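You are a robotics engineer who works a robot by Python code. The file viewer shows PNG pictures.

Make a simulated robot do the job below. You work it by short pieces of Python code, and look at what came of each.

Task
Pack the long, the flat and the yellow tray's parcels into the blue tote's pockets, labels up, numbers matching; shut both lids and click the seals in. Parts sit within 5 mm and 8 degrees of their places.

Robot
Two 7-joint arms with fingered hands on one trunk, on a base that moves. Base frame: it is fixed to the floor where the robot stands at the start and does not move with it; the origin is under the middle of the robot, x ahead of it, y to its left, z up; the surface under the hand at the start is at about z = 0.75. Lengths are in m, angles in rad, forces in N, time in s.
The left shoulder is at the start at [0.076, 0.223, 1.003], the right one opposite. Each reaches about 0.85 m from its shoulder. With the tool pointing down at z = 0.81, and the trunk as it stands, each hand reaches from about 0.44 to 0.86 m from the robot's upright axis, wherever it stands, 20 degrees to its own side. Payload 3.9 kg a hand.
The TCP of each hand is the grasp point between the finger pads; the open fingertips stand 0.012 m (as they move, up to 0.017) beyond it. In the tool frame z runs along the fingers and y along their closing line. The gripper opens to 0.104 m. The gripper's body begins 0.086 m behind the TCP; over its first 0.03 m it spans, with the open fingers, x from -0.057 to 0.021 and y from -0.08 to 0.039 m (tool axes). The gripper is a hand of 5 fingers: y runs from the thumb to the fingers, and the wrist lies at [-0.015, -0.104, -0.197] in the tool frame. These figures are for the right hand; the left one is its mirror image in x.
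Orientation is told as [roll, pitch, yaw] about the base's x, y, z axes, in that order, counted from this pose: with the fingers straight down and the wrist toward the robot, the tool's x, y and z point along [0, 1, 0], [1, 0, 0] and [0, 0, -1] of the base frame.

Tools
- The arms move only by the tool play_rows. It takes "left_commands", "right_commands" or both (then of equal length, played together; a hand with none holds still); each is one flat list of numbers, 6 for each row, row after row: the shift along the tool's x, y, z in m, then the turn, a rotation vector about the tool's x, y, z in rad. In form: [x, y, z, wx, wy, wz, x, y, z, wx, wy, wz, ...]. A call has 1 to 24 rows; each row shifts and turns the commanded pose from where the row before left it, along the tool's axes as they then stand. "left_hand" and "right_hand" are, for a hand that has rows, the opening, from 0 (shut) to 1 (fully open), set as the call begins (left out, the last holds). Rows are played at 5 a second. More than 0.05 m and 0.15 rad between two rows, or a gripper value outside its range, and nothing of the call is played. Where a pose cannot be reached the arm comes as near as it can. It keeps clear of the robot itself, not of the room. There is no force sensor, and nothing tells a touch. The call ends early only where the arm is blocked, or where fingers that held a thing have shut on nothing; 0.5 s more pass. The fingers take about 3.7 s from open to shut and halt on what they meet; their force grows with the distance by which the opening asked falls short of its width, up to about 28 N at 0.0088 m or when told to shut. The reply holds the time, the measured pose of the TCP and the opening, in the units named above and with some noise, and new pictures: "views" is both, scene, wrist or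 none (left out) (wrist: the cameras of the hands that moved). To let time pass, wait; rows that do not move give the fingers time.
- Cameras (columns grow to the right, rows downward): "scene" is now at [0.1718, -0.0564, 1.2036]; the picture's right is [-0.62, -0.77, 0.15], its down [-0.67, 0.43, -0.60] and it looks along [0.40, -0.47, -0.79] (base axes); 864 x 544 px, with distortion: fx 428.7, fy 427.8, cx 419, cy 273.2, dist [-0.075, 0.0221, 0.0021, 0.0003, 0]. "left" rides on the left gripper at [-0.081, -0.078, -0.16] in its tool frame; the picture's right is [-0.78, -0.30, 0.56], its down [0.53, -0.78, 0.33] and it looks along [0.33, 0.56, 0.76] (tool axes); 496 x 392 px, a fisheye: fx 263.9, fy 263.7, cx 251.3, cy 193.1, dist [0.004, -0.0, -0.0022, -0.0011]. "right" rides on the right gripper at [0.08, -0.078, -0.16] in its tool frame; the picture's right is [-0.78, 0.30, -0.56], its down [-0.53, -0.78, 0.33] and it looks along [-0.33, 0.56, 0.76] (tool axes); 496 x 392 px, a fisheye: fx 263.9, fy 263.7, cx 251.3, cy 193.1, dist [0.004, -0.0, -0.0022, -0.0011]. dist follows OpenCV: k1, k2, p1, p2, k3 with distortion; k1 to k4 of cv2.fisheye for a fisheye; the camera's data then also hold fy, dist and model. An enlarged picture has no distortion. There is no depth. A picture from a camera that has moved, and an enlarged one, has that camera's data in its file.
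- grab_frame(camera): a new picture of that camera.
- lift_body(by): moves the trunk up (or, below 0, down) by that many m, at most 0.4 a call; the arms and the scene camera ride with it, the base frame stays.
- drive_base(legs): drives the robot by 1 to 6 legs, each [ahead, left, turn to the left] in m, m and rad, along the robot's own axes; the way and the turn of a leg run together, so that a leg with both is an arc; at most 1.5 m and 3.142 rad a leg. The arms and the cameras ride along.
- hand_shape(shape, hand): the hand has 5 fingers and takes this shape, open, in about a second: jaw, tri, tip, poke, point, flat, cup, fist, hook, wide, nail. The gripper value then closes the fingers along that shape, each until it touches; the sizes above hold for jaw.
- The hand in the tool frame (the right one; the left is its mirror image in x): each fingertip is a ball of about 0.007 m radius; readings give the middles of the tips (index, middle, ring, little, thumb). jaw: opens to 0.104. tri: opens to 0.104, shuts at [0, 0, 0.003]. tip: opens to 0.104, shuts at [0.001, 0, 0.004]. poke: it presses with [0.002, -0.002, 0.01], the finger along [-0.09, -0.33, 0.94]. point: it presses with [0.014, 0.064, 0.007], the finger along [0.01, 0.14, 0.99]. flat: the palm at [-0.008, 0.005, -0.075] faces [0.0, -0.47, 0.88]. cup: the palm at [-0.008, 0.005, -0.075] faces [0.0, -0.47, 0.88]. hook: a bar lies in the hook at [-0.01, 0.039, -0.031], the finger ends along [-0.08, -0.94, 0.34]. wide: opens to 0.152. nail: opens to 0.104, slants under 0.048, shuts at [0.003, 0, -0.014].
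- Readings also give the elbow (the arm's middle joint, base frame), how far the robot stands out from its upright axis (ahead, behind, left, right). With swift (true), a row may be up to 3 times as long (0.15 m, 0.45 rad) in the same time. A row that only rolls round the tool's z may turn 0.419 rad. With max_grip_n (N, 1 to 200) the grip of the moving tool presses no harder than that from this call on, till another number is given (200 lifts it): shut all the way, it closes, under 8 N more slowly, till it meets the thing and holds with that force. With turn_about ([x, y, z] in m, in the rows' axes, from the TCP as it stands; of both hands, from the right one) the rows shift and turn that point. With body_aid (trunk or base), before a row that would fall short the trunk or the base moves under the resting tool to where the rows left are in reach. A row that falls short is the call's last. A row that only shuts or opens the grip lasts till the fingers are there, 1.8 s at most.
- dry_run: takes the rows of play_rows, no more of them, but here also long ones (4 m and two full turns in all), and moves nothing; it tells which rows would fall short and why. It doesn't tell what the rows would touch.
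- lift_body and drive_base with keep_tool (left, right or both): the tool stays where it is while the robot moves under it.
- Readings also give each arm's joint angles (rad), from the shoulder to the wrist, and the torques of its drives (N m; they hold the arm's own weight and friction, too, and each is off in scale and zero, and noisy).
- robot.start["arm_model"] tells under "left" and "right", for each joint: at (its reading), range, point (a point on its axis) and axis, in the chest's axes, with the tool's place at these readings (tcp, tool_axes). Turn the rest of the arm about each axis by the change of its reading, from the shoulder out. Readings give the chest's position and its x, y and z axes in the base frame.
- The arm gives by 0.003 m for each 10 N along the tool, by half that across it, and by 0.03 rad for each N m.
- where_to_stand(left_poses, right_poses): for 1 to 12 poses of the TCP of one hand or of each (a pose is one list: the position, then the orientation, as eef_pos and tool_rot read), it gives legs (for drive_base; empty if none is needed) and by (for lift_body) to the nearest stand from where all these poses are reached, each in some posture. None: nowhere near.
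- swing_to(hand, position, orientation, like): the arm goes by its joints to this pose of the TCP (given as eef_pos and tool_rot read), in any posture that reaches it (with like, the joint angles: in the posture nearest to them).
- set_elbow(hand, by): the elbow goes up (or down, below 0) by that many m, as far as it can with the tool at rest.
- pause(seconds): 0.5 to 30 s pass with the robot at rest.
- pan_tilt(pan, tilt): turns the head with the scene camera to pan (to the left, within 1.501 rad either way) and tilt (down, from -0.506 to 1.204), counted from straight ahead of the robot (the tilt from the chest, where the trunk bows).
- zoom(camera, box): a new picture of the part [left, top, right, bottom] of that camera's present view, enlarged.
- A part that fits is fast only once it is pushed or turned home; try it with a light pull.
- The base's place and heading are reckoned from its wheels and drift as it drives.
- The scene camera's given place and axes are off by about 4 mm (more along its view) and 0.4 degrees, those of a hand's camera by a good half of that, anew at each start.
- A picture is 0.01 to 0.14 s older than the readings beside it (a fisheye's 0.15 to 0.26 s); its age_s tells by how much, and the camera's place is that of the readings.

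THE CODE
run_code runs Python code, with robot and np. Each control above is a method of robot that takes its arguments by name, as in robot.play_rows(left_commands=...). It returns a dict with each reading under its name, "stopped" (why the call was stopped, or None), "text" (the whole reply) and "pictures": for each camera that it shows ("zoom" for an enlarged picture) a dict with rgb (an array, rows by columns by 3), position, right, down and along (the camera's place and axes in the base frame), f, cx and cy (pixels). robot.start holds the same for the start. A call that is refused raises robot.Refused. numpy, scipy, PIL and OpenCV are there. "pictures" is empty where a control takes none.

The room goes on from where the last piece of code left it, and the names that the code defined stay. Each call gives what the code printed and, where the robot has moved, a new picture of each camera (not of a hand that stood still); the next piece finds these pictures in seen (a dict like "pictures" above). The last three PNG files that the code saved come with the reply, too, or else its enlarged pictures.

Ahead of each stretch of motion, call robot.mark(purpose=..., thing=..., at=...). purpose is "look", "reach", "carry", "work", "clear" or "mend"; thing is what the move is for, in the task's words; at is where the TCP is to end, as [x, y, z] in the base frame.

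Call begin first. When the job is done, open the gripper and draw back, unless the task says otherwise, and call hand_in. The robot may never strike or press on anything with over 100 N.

Request:
begin()

```text
The code runs in /workdir/runs/start0.
clock: 0.0
left_eef_pos: [0.503, -0.0273, 1.0347]
left_tool_rot: [0.002, 0.001, 0.001]
left_gripper_width: 0.1036
left_shape: jaw
left_fingertips: [[-0.0057, 0.0578, 0.0028], [0.0107, 0.0586, 0.004], [0.0278, 0.06, -0.0004], [0.0436, 0.0568, -0.0189], [0.0, -0.0592, 0.002]]
left_joint angles: [2.011, 0.138, -1.052, 1.642, 1.122, -2.011, 1.286]
left_joint torques: [16.25, 0.22, 6.97, -0.58, -0.71, 0.2, 0.04]
left_elbow: [0.3931, 0.2523, 1.0788]
right_eef_pos: [0.365, -0.4956, 1.0346]
right_tool_rot: [-0.001, 0.002, -0.001]
right_gripper_width: 0.1036
right_shape: jaw
right_fingertips: [[0.0058, 0.0583, 0.0033], [-0.011, 0.0595, 0.0039], [-0.0274, 0.0597, 0.0], [-0.0423, 0.0568, -0.0191], [0.0002, -0.0585, 0.0023]]
right_joint angles: [0.691, 2.562, -0.567, 1.857, -0.492, 0.848, 2.766]
right_joint torques: [1.68, 10.18, 4.09, -5.26, 0.19, -0.73, -0.02]
right_elbow: [-0.0273, -0.4111, 1.2518]
trunk travel left (down, up): [-0.134, 0.257]
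robot x, y, heading: [0.0005, -0.0007, -0.0]
stands out: [0.579, 0.437, 0.316, 0.559]
chest position: [0.0386, -0.0017, 1.0123]
chest axes: [[0.9723, 0.0004, -0.2336], [0.0, 1.0, 0.0019], [0.2336, -0.0018, 0.9723]]
head pan, tilt: [-0.696, 0.735]
at 0 s; pictures: scene, right, left
```

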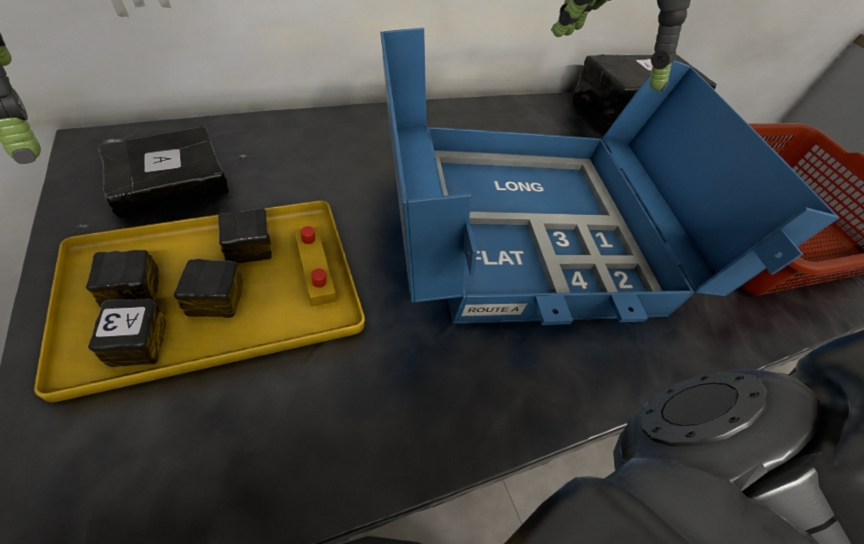

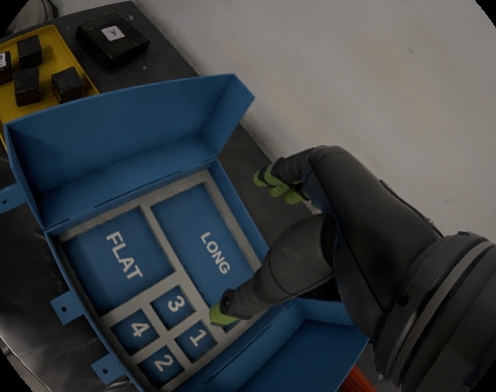

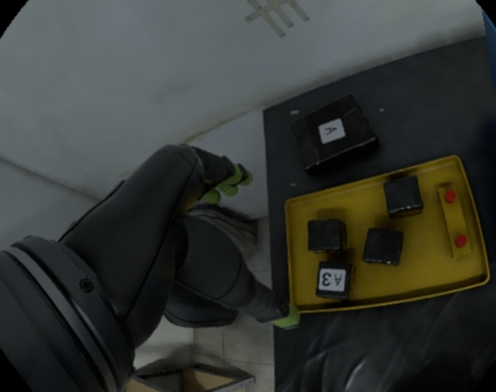

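```python
print(robot.start.keys())
import json
for k,v in robot.start.items():
    if k not in('pictures','text'): print(k, v)
for k,p in robot.start['pictures'].items():
    print(k,{a:(b if a!='rgb' else b.shape) for a,b in p.items()})
print([m for m in dir(robot) if not m.startswith('_')])
r=robot.zoom(camera='scene',box=[20,110,380,410])
print({a:(b if a!='rgb' else b.shape) for a,b in r['pictures']['zoom'].items()})
r=robot.zoom(camera='scene',box=[370,20,864,340])
```

```text
dict_keys(['stopped', 'text', 'clock', 'left_eef_pos', 'left_tool_rot', 'left_gripper_width', 'left_shape', 'left_fingertips', 'left_joint angles', 'left_joint torques', 'left_elbow', 'right_eef_pos', 'right_tool_rot', 'right_gripper_width', 'right_shape', 'right_fingertips', 'right_joint angles', 'right_joint torques', 'right_elbow', 'trunk travel left (down, up)', 'robot x, y, heading', 'stands out', 'chest position', 'chest axes', 'head pan, tilt', 'pictures', 'arm_model'])
stopped None
clock 0.0
left_eef_pos [0.503, -0.0273, 1.0347]
left_tool_rot [0.002, 0.001, 0.001]
left_gripper_width 0.1036
left_shape jaw
left_fingertips [[-0.0057, 0.0578, 0.0028], [0.0107, 0.0586, 0.004], [0.0278, 0.06, -0.0004], [0.0436, 0.0568, -0.0189], [0.0, -0.0592, 0.002]]
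left_joint angles [2.011, 0.138, -1.052, 1.642, 1.122, -2.011, 1.286]
left_joint torques [16.25, 0.22, 6.97, -0.58, -0.71, 0.2, 0.04]
left_elbow [0.3931, 0.2523, 1.0788]
right_eef_pos [0.365, -0.4956, 1.0346]
right_tool_rot [-0.001, 0.002, -0.001]
right_gripper_width 0.1036
right_shape jaw
right_fingertips [[0.0058, 0.0583, 0.0033], [-0.011, 0.0595, 0.0039], [-0.0274, 0.0597, 0.0], [-0.0423, 0.0568, -0.0191], [0.0002, -0.0585, 0.0023]]
right_joint angles [0.691, 2.562, -0.567, 1.857, -0.492, 0.848, 2.766]
right_joint torques [1.68, 10.18, 4.09, -5.26, 0.19, -0.73, -0.02]
right_elbow [-0.0273, -0.4111, 1.2518]
trunk travel left (down, up) [-0.134, 0.257]
robot x, y, heading [0.0005, -0.0007, -0.0]
stands out [0.579, 0.437, 0.316, 0.559]
chest position [0.0386, -0.0017, 1.0123]
chest axes [[0.9723, 0.0004, -0.2336], [0.0, 1.0, 0.0019], [0.2336, -0.0018, 0.9723]]
head pan, tilt [-0.696, 0.735]
arm_model {'left': {'at': [2.01132, 0.13823, -1.05278, 1.64218, 1.12225, -2.01062, 1.28631], 'range': [[-1.15192, 2.96706], [-0.40143, 2.56563], [-2.56563, 2.56563], [0.03491, 2.51327], [-2.86234, 2.86234], [-2.00713, 2.00713], [-3.00197, 3.00197]], 'point': [[0.0387, 0.1554, 0.0001], [0.0387, 0.2249, 0.0], [0.1267, 0.2385, 0.0416], [0.33, 0.253, 0.1486], [0.3315, 0.1706, 0.2032], [0.2971, -0.0077, 0.2996], [0.3395, -0.0079, 0.2646]], 'axis': [[-0.0004, -1.0, 0.0018], [-0.4275, 0.0018, 0.904], [-0.8955, -0.1381, -0.4232], [0.4329, -0.492, -0.7553], [0.1675, 0.8672, -0.4689], [-0.6105, -0.2822, -0.7401], [-0.7718, 0.002, 0.6359]], 'slides': [False, False, False, False, False, False, False], 'tcp': [0.4447, -0.0232, 0.1323], 'tool_axes': [[0.0005, 1.0, -0.0026], [0.9723, 0.0001, 0.2337], [0.2337, -0.0026, -0.9723]]}, 'right': {'at': [0.69202, 2.56249, -0.56706, 1.85773, -0.49218, 0.84858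, 2.76582], 'range': [[-1.15192, 2.96706], [-0.40143, 2.56563], [-2.56563, 2.56563], [0.03491, 2.51327], [-2.86234, 2.86234], [-2.00713, 2.00713], [-3.00197, 3.00197]], 'point': [[0.0386, -0.1517, 0.0007], [0.0385, -0.2212, 0.0008], [-0.014, -0.2748, 0.0642], [-0.12, -0.409, 0.2183], [-0.0333, -0.4488, 0.2439], [0.1628, -0.5056, 0.2683], [0.2053, -0.5058, 0.2332]], 'axis': [[-0.0004, -1.0, 0.0018], [-0.7692, -0.0008, -0.639], [-0.5351, -0.5459, 0.6447], [0.1185, 0.7072, 0.6971], [0.9537, -0.2765, 0.1184], [0.2351, 0.9307, 0.2802], [0.7713, -0.0032, -0.6365]], 'slides': [False, False, False, False, False, False, False], 'tcp': [0.3104, -0.4914, 0.1007], 'tool_axes': [[0.0016, 1.0, -0.0031], [0.9725, -0.0009, 0.2329], [0.2329, -0.0033, -0.9725]]}}
scene {'position': array([ 0.1718, -0.0564,  1.2036]), 'right': array([-0.624 , -0.7672,  0.1485]), 'down': array([-0.6734,  0.4316, -0.6002]), 'along': array([ 0.3964, -0.4746, -0.7859]), 'f': 428.7, 'cx': 419.0, 'cy': 273.2, 'fy': 427.8, 'dist': array([-0.075 ,  0.0221,  0.0021,  0.0003,  0.    ]), 'model': 'radial', 'age_s': 0.038, 'rgb': (544, 864, 3)}
right {'position': array([ 0.2878, -0.4139,  1.1962]), 'right': array([ 0.2978, -0.7765,  0.5554]), 'down': array([-0.7775, -0.5348, -0.3307]), 'along': array([ 0.5538, -0.3333, -0.7629]), 'f': 263.9, 'cx': 251.3, 'cy': 193.1, 'fy': 263.7, 'dist': array([ 0.004 , -0.    , -0.0022, -0.0011]), 'model': 'fisheye', 'age_s': 0.23, 'rgb': (392, 496, 3)}
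left {'position': array([ 0.4257, -0.1092,  1.1946]), 'right': array([-0.2966, -0.7756, -0.5572]), 'down': array([-0.7772,  0.5351, -0.3312]), 'along': array([ 0.555 ,  0.3348, -0.7615]), 'f': 263.9, 'cx': 251.3, 'cy': 193.1, 'fy': 263.7, 'dist': array([ 0.004 , -0.    , -0.0022, -0.0011]), 'model': 'fisheye', 'age_s': 0.18, 'rgb': (392, 496, 3)}
['Refused', 'start']
{'position': array([ 0.1718, -0.0564,  1.2036]), 'right': array([-0.624 , -0.7672,  0.1485]), 'down': array([-0.6734,  0.4316, -0.6002]), 'along': array([ 0.3964, -0.4746, -0.7859]), 'f': 731.1, 'cx': 815.0, 'cy': 298.3, 'age_s': 0.038, 'rgb': (544, 864, 3)}
at 0 s; pictures: 002_zoom.png, 003_zoom.png
```

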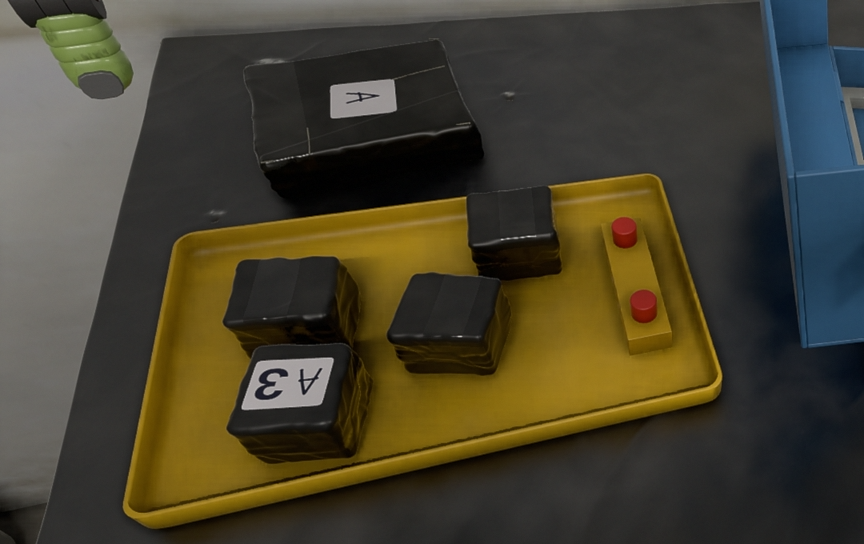

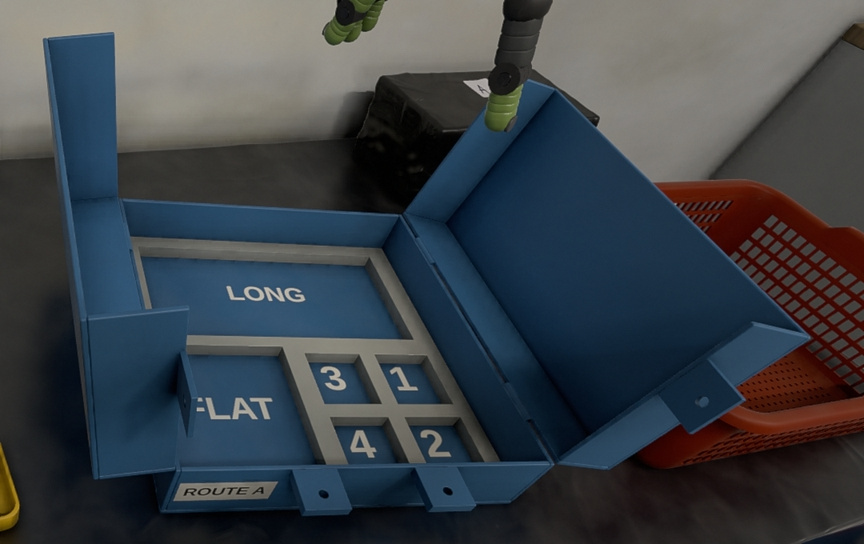

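```python
import cv2
from PIL import Image
from scipy.spatial.transform import Rotation as Rot
np.set_printoptions(precision=4,suppress=True,linewidth=150)
def ray(p,u,v):
    K=np.array([[p['f'],0,p['cx']],[0,p.get('fy',p['f']),p['cy']],[0,0,1]])
    m=p.get('model')
    pt=np.array([[[u,v]]],float)
    if m=='fisheye': x,y=cv2.fisheye.undistortPoints(pt,K,np.array(p['dist']))[0,0]
    elif m=='radial': x,y=cv2.undistortPointsIter(pt,K,np.array(p['dist']),None,None,(3,100,1e-10))[0,0]
    else: x,y=(u-p['cx'])/K[0,0],(v-p['cy'])/K[1,1]
    d=x*np.array(p['right'])+y*np.array(p['down'])+np.array(p['along'])
    return np.array(p['position']),d/np.linalg.norm(d)
def onz(p,u,v,z):
    o,d=ray(p,u,v); return o+d*(z-o[2])/d[2]
def proj(p,P):
    P=np.atleast_2d(np.array(P,float)); R=np.array([p['right'],p['down'],p['along']])
    c=(P-np.array(p['position']))@R.T
    K=np.array([[p['f'],0,p['cx']],[0,p.get('fy',p['f']),p['cy']],[0,0,1]])
    m=p.get('model')
    if m=='fisheye': return cv2.fisheye.projectPoints(c[None],np.zeros(3),np.zeros(3),K,np.array(p['dist']))[0][0]
    return cv2.projectPoints(c,np.zeros(3),np.zeros(3),K,np.array(p['dist']) if m=='radial' else np.zeros(5))[0][:,0]
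def tri(*obs):
    A=np.zeros((3,3));b=np.zeros(3);rs=[]
    for p,u,v in obs:
        o,d=ray(p,u,v);M=np.eye(3)-np.outer(d,d);A+=M;b+=M@o;rs.append((M,o))
    X=np.linalg.solve(A,b)
    return X,[round(float(np.linalg.norm(M@(X-o))),4) for M,o in rs]
def Z(cam,box,name=None,g=1.0):
    p=robot.zoom(camera=cam,box=[int(b) for b in box])['pictures']['zoom']
    if name: save(p,name,g)
    return p
def save(p,name,g=1.0,s=1):
    im=p['rgb'] if isinstance(p,dict) else p
    im=(255*(im/255.)**g).astype(np.uint8)
    if s!=1: im=cv2.resize(im,None,fx=s,fy=s,interpolation=cv2.INTER_CUBIC)
    Image.fromarray(im).save(name+'.png')
s1=Z('scene',[70,190,350,380],'s1',0.55)
l1=Z('left',[280,140,496,320],'l1',0.55)
r1=Z('right',[0,0,170,134],'r1',0.55)
print(l1['rgb'].shape)
```

```text
(496, 496, 3)
at 0 s; pictures: s1.png, l1.png, r1.png
```

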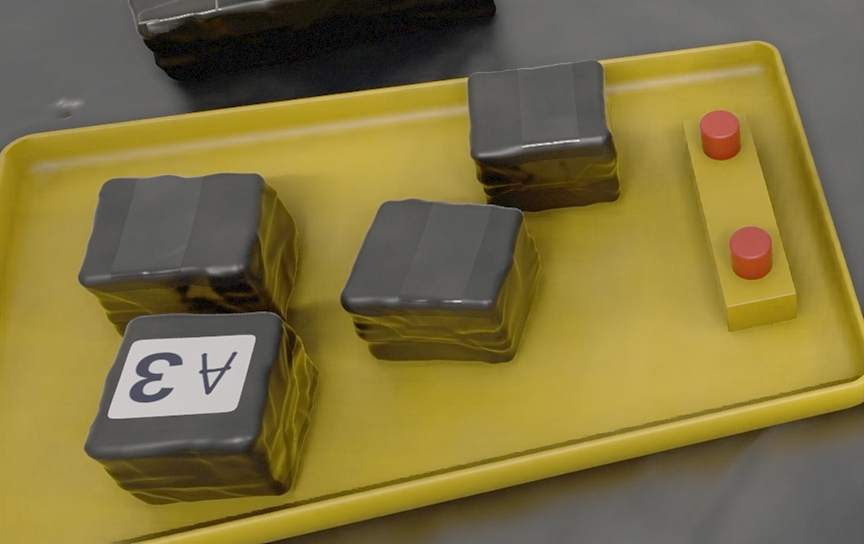

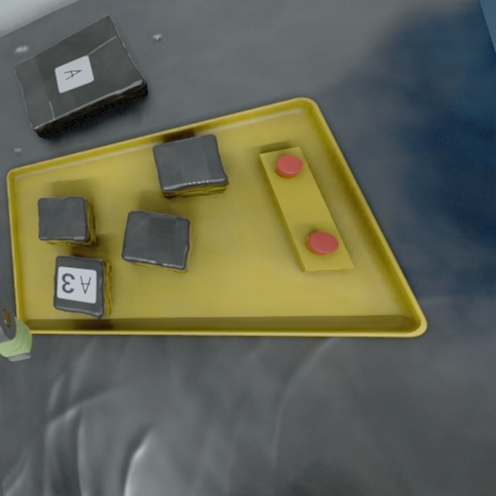

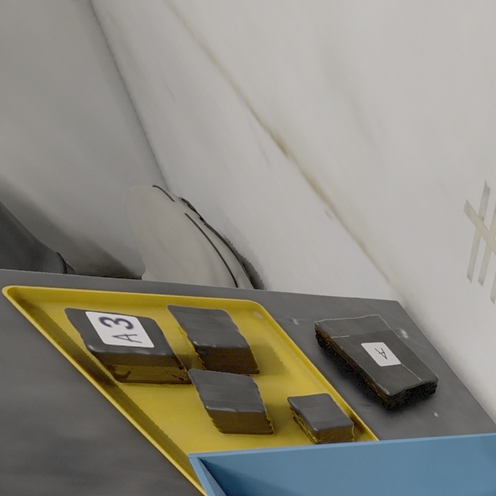

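```python
S0=robot.start['pictures']['scene'];L0=robot.start['pictures']['left'];R0=robot.start['pictures']['right']
save(R0,'R0',0.6,3);save(L0,'L0',0.6,3);save(S0,'S0',0.6,2)
```

```text
at 0 s; pictures: R0.png, L0.png, S0.png
```

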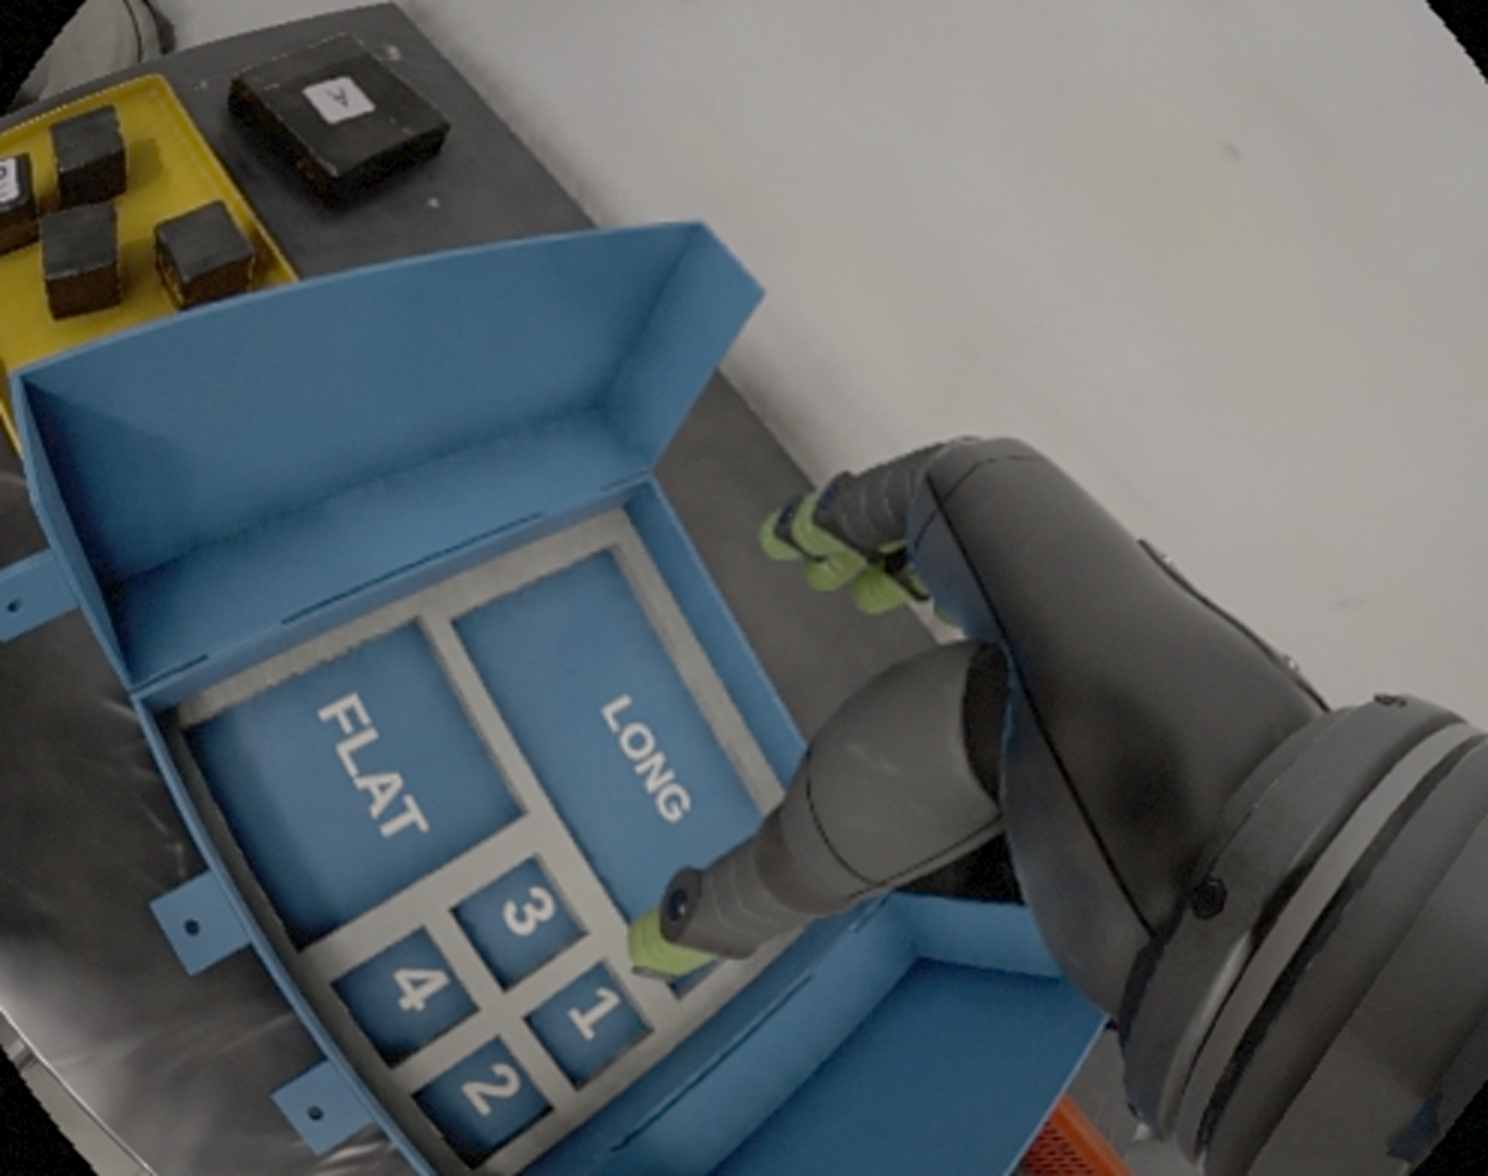

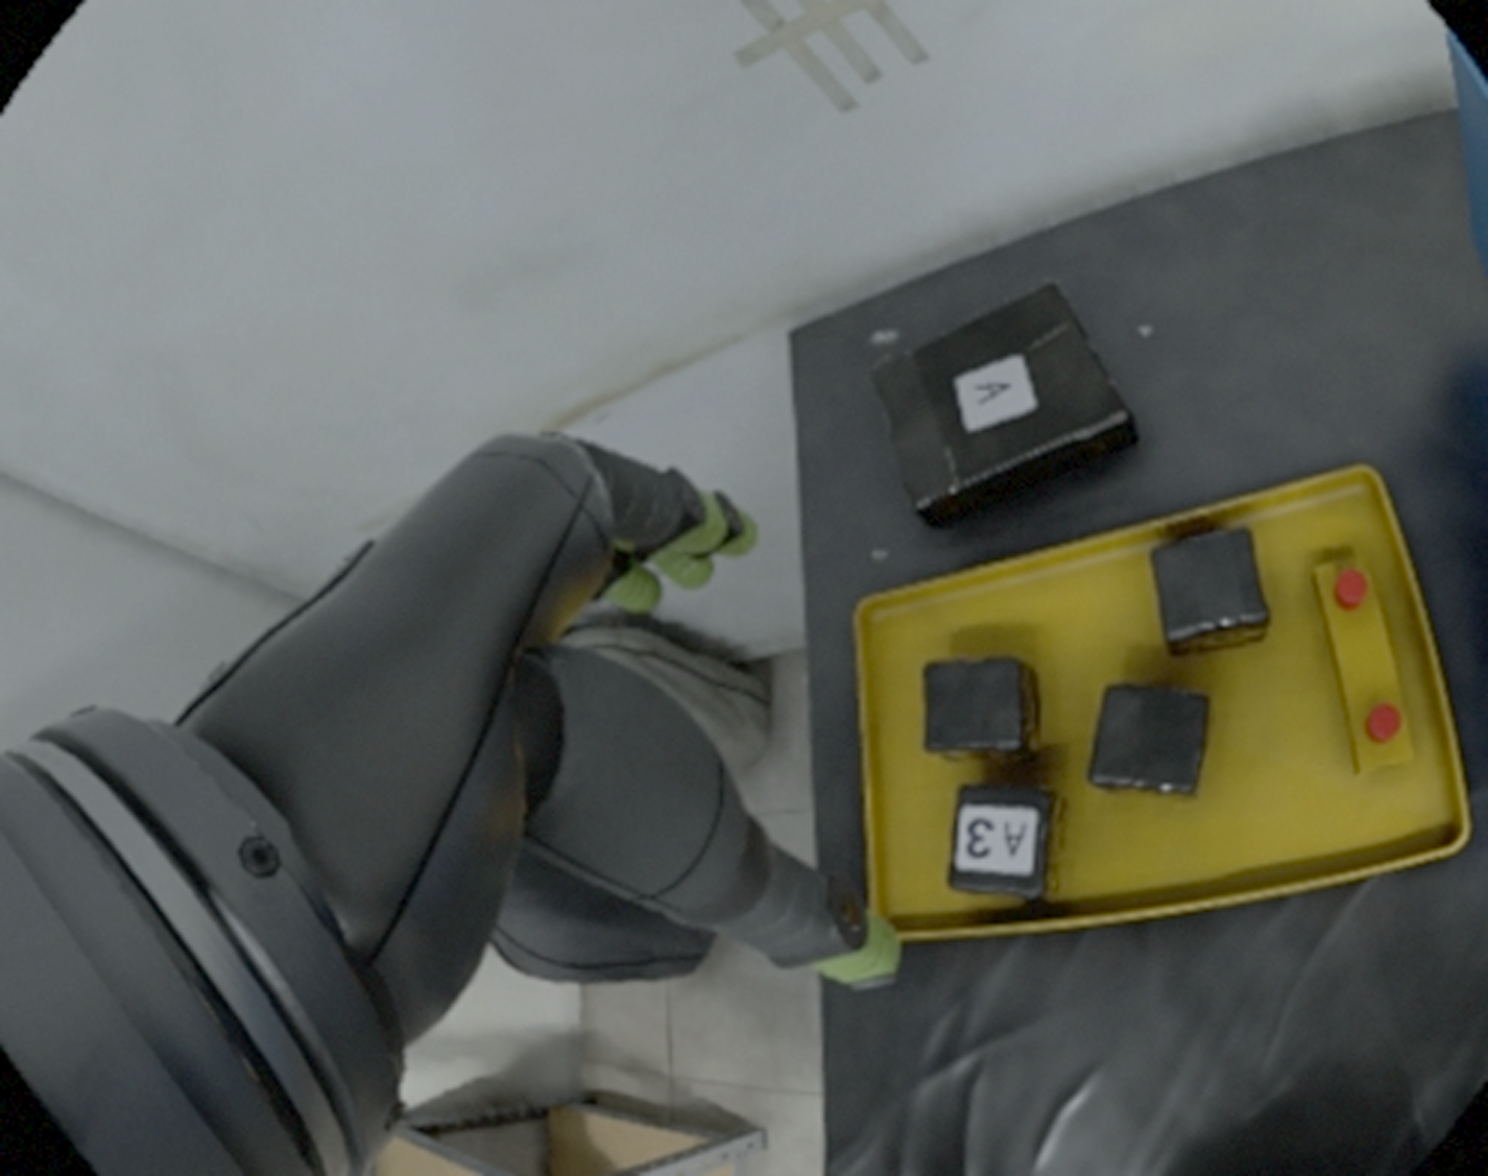

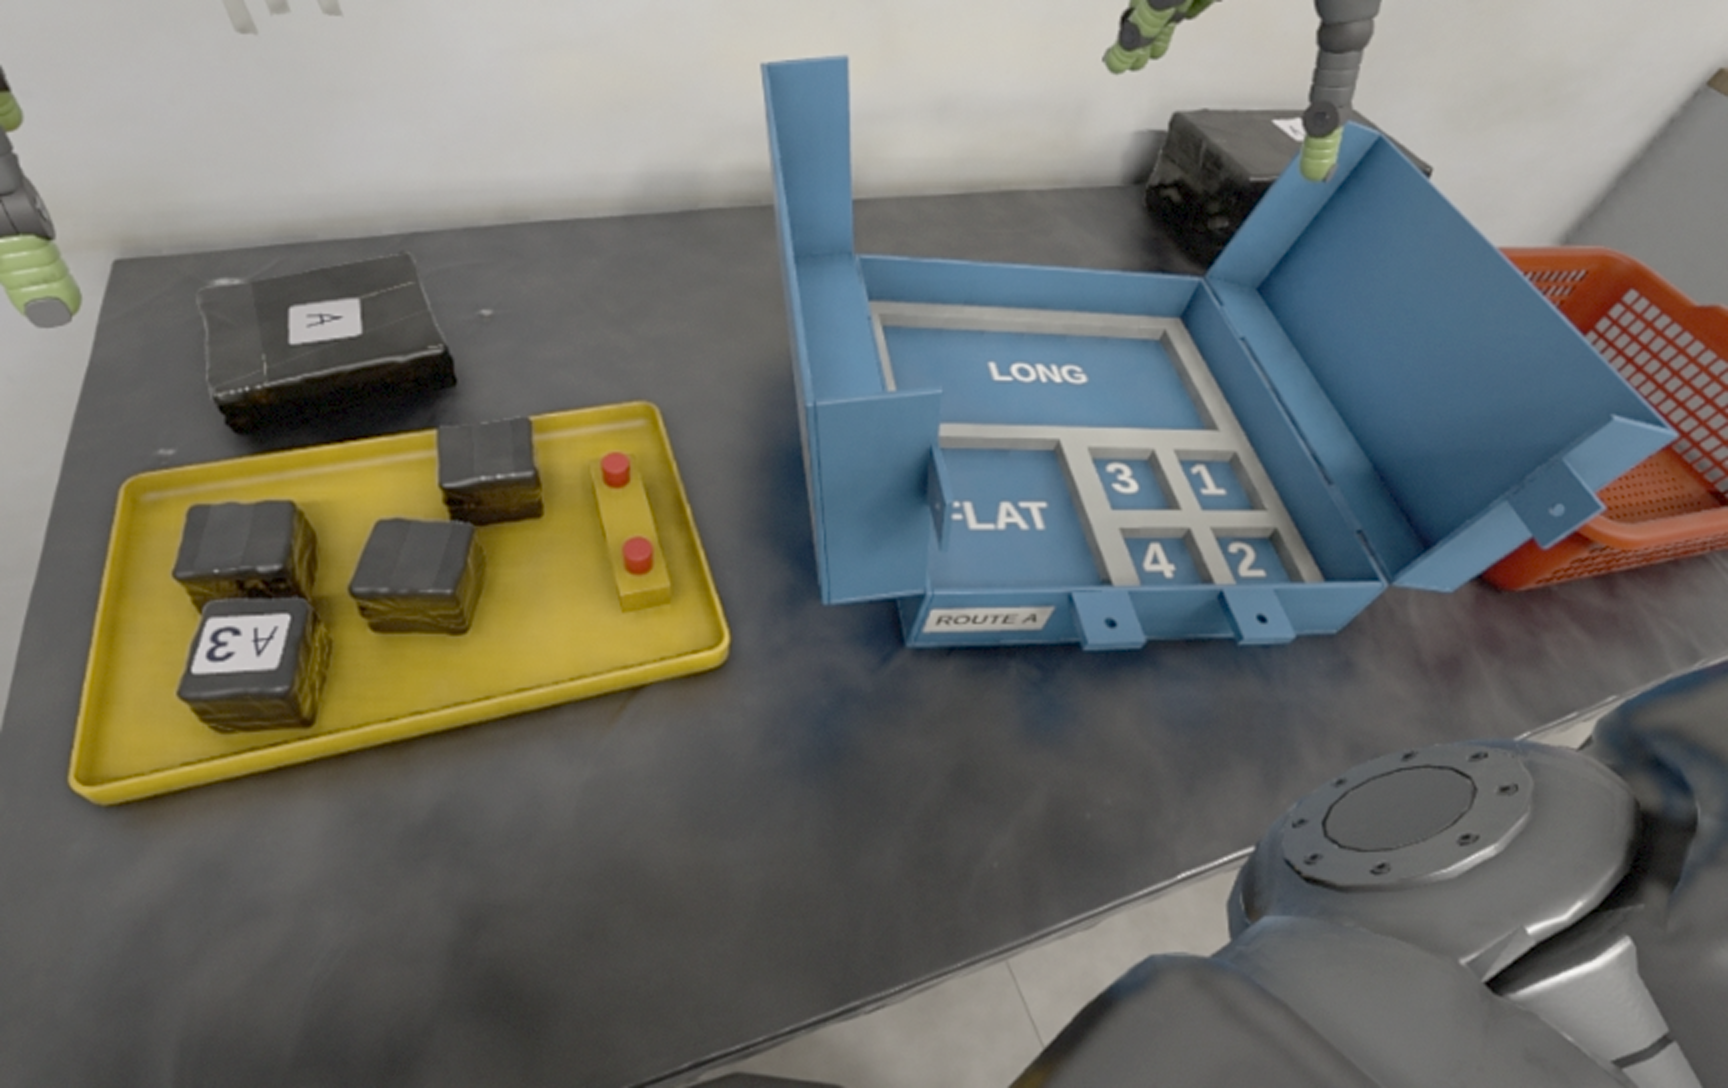

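```python
def s(u,v): return (S0,(u+.5)/2-.5,(v+.5)/2-.5)
def r_(u,v): return (R0,(u+.5)/3-.5,(v+.5)/3-.5)
def l_(u,v): return (L0,(u+.5)/3-.5,(v+.5)/3-.5)
pts={
'spot1':[s(486,313),r_(433,203),l_(1146,330)],
'spot2':[s(167,452),r_(202,85),l_(879,554)],
'tablecorner':[s(114,260),r_(392,3),l_(790,333)],
'flatlabel':[s(325,320),r_(339,98),l_(996,393)],
'seal1':[s(616,463),l_(1351,587)],
'seal2':[s(638,549),l_(1384,722)],
'holeL':[s(1111,623),r_(192,927)],
'holeR':[s(1262,618),r_(316,1112)],
'rimFL':[s(928,593),r_(133,693)],
'rimBL':[s(858,256),r_(650,477)],
'rimBR':[s(1202,279),r_(884,900)],
'lidL back top':[s(763,66),r_(701,222)],
'lidL back tip':[s(846,57),r_(765,291)],
'lidL front top':[s(815,403),r_(17,373)],
'lidL hole':[s(937,505),r_(14,605)],
'p3 BL':[s(1088,448),r_(536,850)],
'p3 BR':[s(1155,449),r_(587,932)],
'p3 FL':[s(1110,510),r_(450,908)],
'p3 FR':[s(1181,510),r_(501,989)],
'p4 BL':[s(1118,528),r_(424,924)],
'p2 BR':[s(1279,528),r_(553,1109)],
'long BL':[s(879,314),r_(616,541)],
'flat BR':[s(1061,439),r_(529,812)],
'txt3':[s(1123,479),r_(528,911)],
'A3':[s(242,643),l_(995,840)],
}
for k,o in pts.items():
    print(k,*tri(*o))
def ortho(p,z,x0,x1,y0,y1,res=0.001,grid=0.05,g=0.6,F=None):
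    # up = +x, left = +y
    xs=np.arange(x1,x0,-res);ys=np.arange(y1,y0,-res)
    X,Y=np.meshgrid(xs,ys,indexing='ij');P=np.stack([X.ravel(),Y.ravel(),np.full(X.size,z)],1)
    if F is not None: P=F(P)
    uv=proj(p,P).reshape(X.shape+(2,)).astype(np.float32)
    im=cv2.remap(p['rgb'],uv[...,0],uv[...,1],cv2.INTER_CUBIC)
    im=(255*(im/255.)**g).astype(np.uint8).copy()
    if grid:
        ov=im.copy()
        for x in np.arange(np.ceil(x0/grid)*grid,x1,grid):
            i=int(round((x1-x)/res));cv2.line(ov,(0,i),(im.shape[1],i),(0,255,0),1);cv2.putText(im,'%.2f'%x,(2,i-2),0,0.4,(255,0,255),1);cv2.putText(ov,'%.2f'%x,(2,i-2),0,0.4,(255,0,255),1)
        for y in np.arange(np.ceil(y0/grid)*grid,y1,grid):
            j=int(round((y1-y)/res));cv2.line(ov,(j,0),(j,im.shape[0]),(0,255,0),1);cv2.putText(im,'%.2f'%y,(j+2,12),0,0.4,(255,0,255),1);cv2.putText(ov,'%.2f'%y,(j+2,12),0,0.4,(255,0,255),1)
        im=cv2.addWeighted(im,0.7,ov,0.3,0)
    return im
Image.fromarray(ortho(S0,0.75,-0.2,0.9,-1.1,0.2)).save('o.png')
```

```text
spot1 [ 0.736  -0.2414  0.7496] [0.0026, 0.001, 0.0029]
spot2 [ 0.7099 -0.0026  0.7463] [0.002, 0.0016, 0.0031]
tablecorner [ 0.9511 -0.0221  0.7423] [0.0026, 0.0021, 0.0035]
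flatlabel [ 0.737  -0.1286  0.7865] [0.0028, 0.0003, 0.0029]
seal1 [ 0.5109 -0.2293  0.789 ] [0.0012, 0.0012]
seal2 [ 0.4456 -0.2061  0.7876] [0.0012, 0.0012]
holeL [ 0.2407 -0.3921  0.8128] [0.0017, 0.0017]
holeR [ 0.1874 -0.4756  0.8148] [0.0024, 0.0024]
rimFL [ 0.3177 -0.3165  0.8104] [0.0014, 0.0014]
rimBL [ 0.5866 -0.4904  0.8129] [0.0008, 0.0008]
rimBR [ 0.4146 -0.7349  0.824 ] [0.0026, 0.0026]
lidL back top [ 0.6379 -0.4197  0.9512] [0.0016, 0.0016]
lidL back tip [ 0.6084 -0.4655  0.9625] [0.0017, 0.0017]
lidL front top [ 0.3641 -0.2481  0.9528] [0.0003, 0.0003]
lidL hole [ 0.3104 -0.2853  0.914 ] [0.0014, 0.0014]
p3 BL [ 0.3597 -0.5346  0.7746] [0.0016, 0.0016]
p3 BR [ 0.3294 -0.579   0.7773] [0.0019, 0.0019]
p3 FL [ 0.3106 -0.5049  0.7705] [0.001, 0.001]
p3 FR [ 0.2803 -0.5465  0.7761] [0.0025, 0.0025]
p4 BL [ 0.2962 -0.4956  0.7716] [0.0012, 0.0012]
p2 BR [ 0.2267 -0.5983  0.7777] [0.0028, 0.0028]
long BL [ 0.559  -0.4986  0.7721] [0.0001, 0.0001]
flat BR [ 0.377  -0.522   0.7754] [0.0015, 0.0015]
txt3 [ 0.3283 -0.5478  0.7619] [0.0014, 0.0014]
A3 [ 0.4959 -0.0049  0.7965] [0.0025, 0.0025]
at 0 s; pictures: o.png
```

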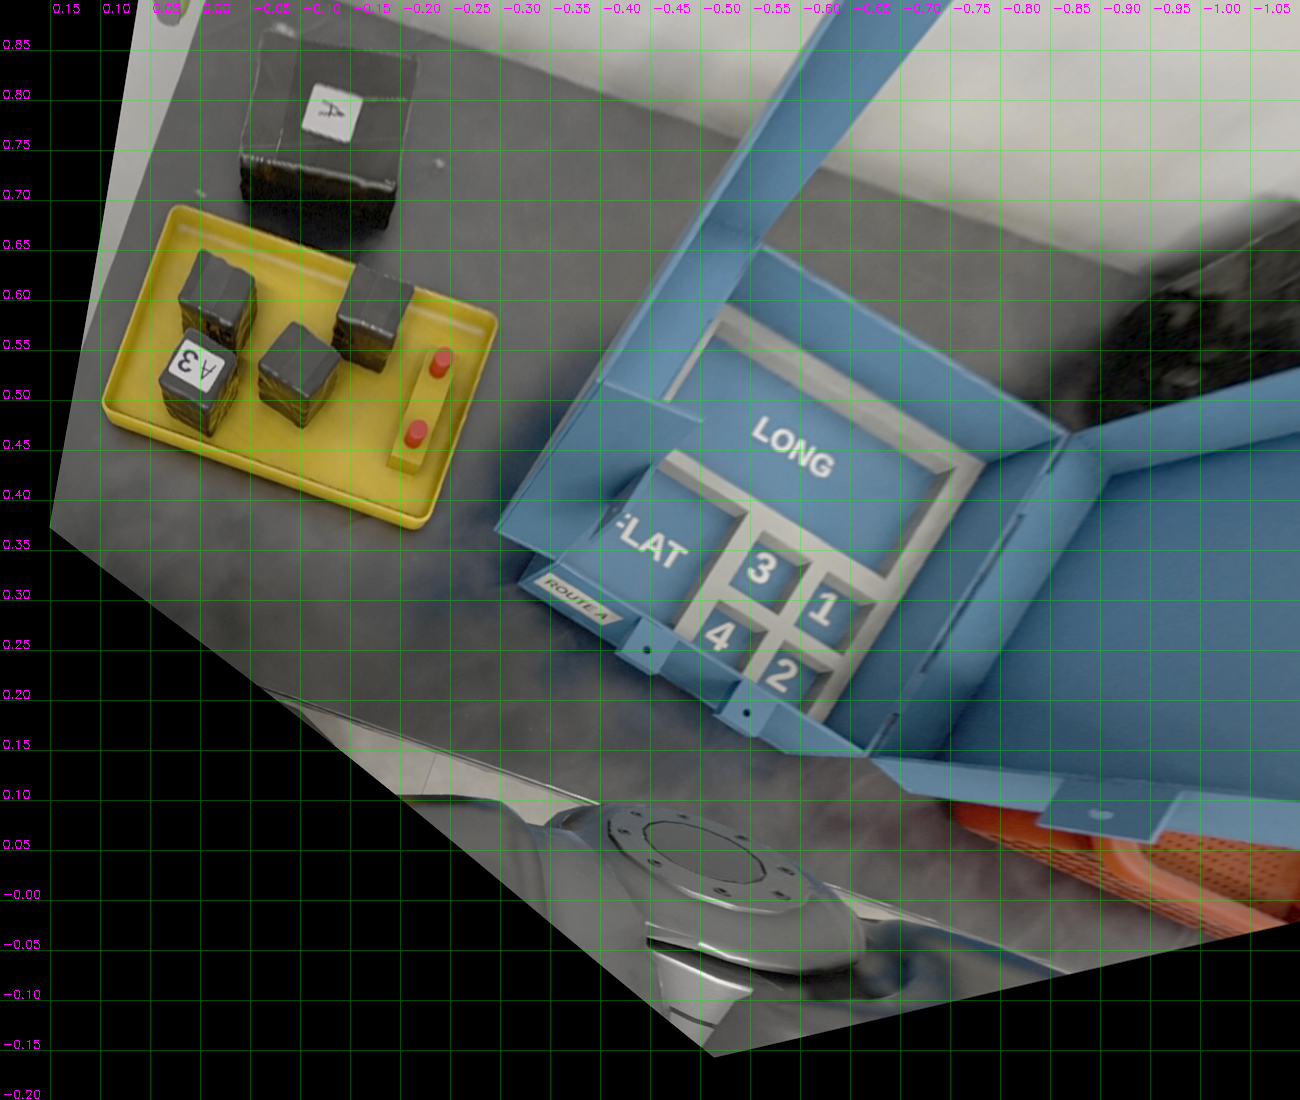

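```python
a=Z('scene',[560,40,730,150],'a',0.55)
b=Z('scene',[270,215,370,315],'b',0.7)
c=Z('scene',[690,190,850,305],'c',0.6)
```

```text
at 0 s; pictures: a.png, b.png, c.png
```

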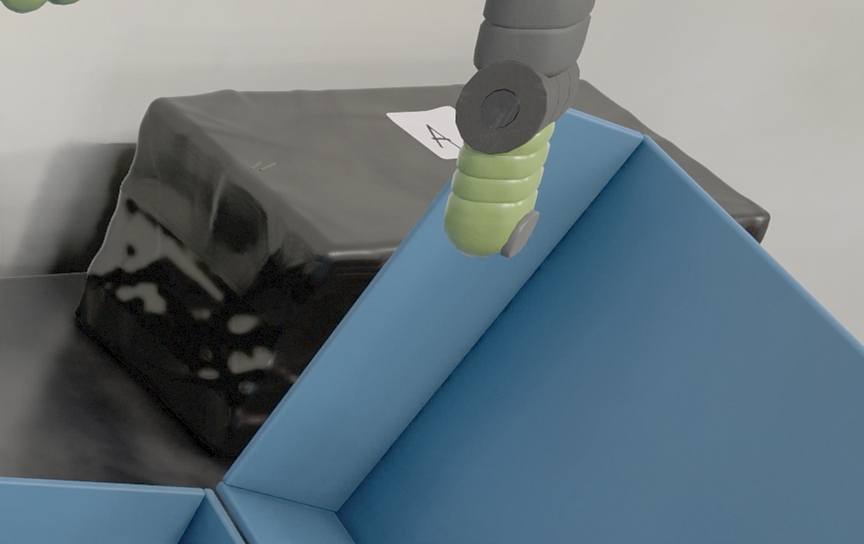

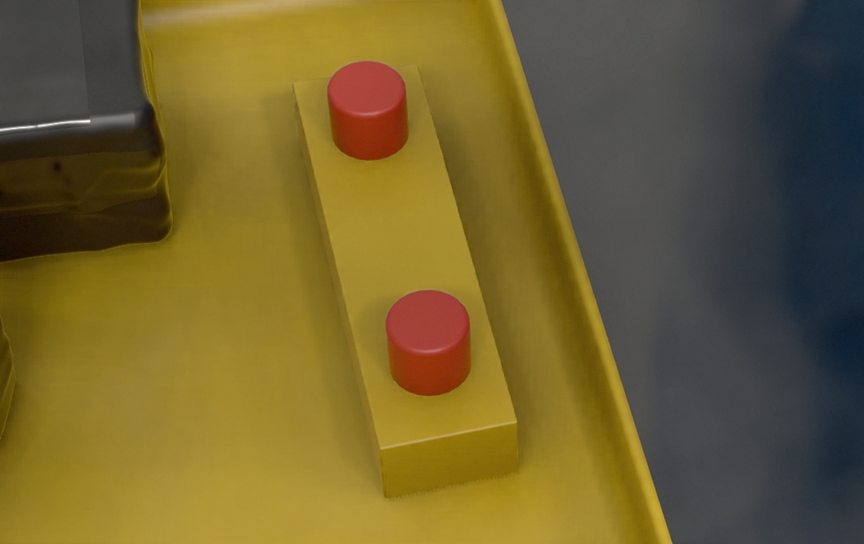

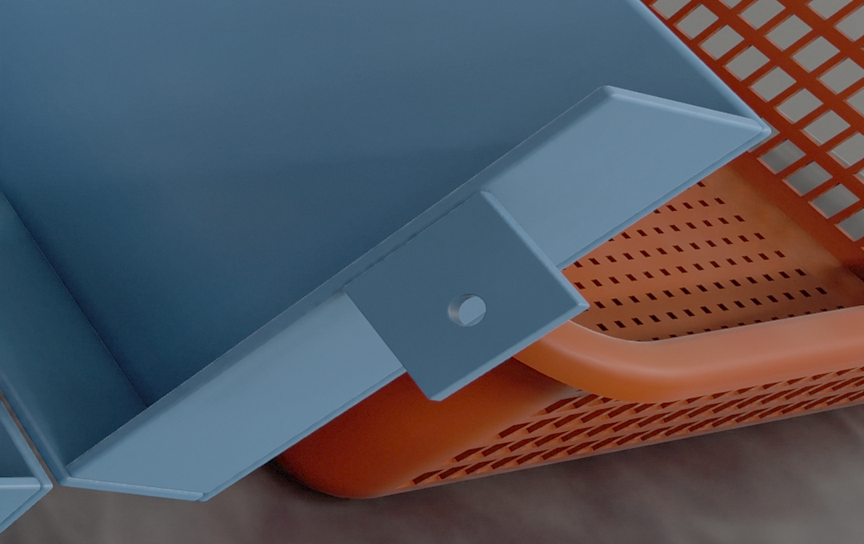

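```python
d=Z('scene',[440,200,700,335],'d',0.6)
e=Z('scene',[420,120,660,240],'e',0.6)
f=Z('scene',[520,280,665,335],'f',0.6)
```

```text
at 0 s; pictures: d.png, e.png, f.png
```

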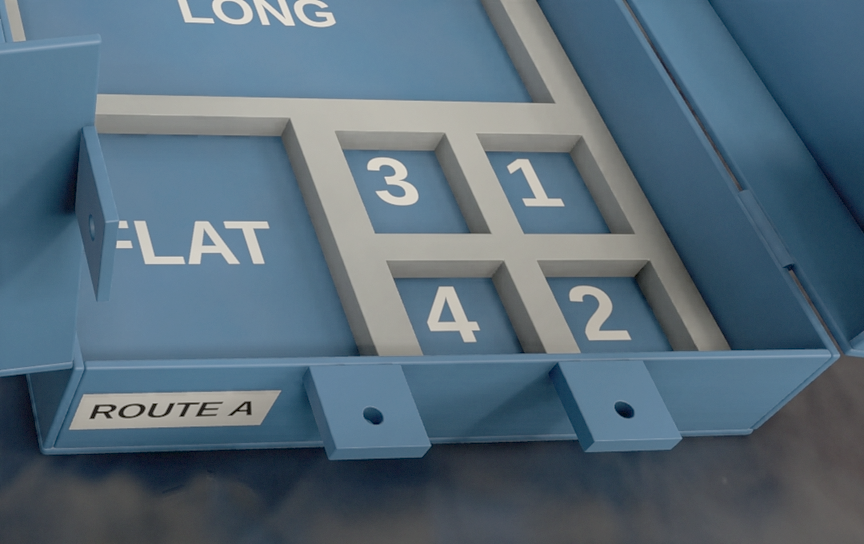

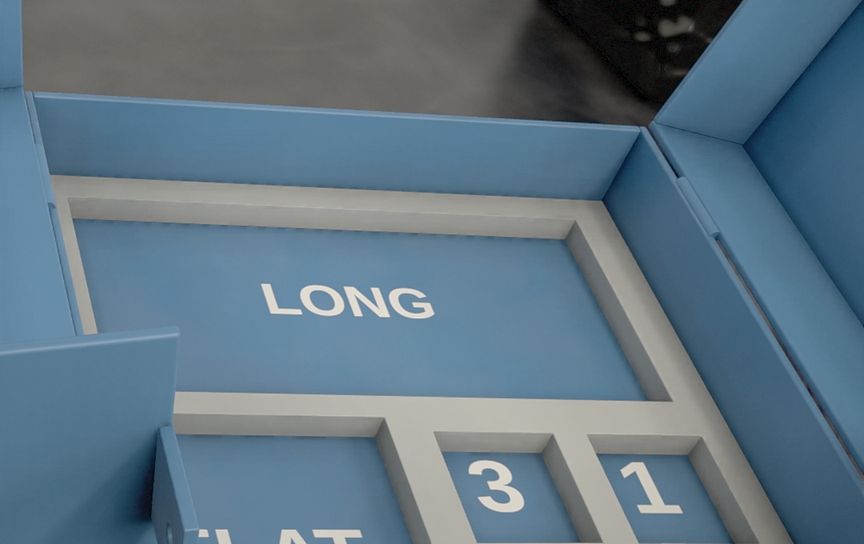

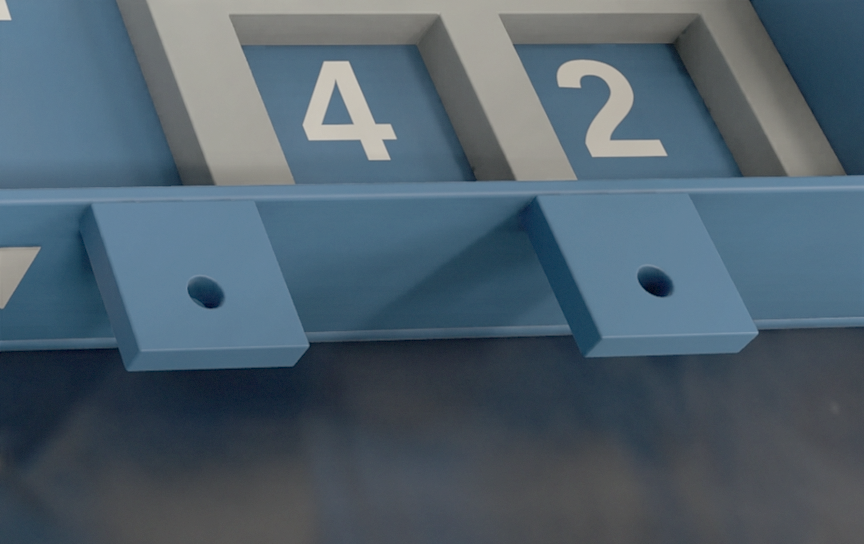

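```python
ra=Z('right',[100,270,230,392]);save(ra,'ra',0.6,2)
rb=Z('right',[30,180,190,330]);save(rb,'rb',0.6,2)
rc=Z('right',[130,150,280,300]);save(rc,'rc',0.6,2)
rd=Z('right',[40,280,140,390])
```

```text
at 0 s; pictures: ra.png, rb.png, rc.png
```

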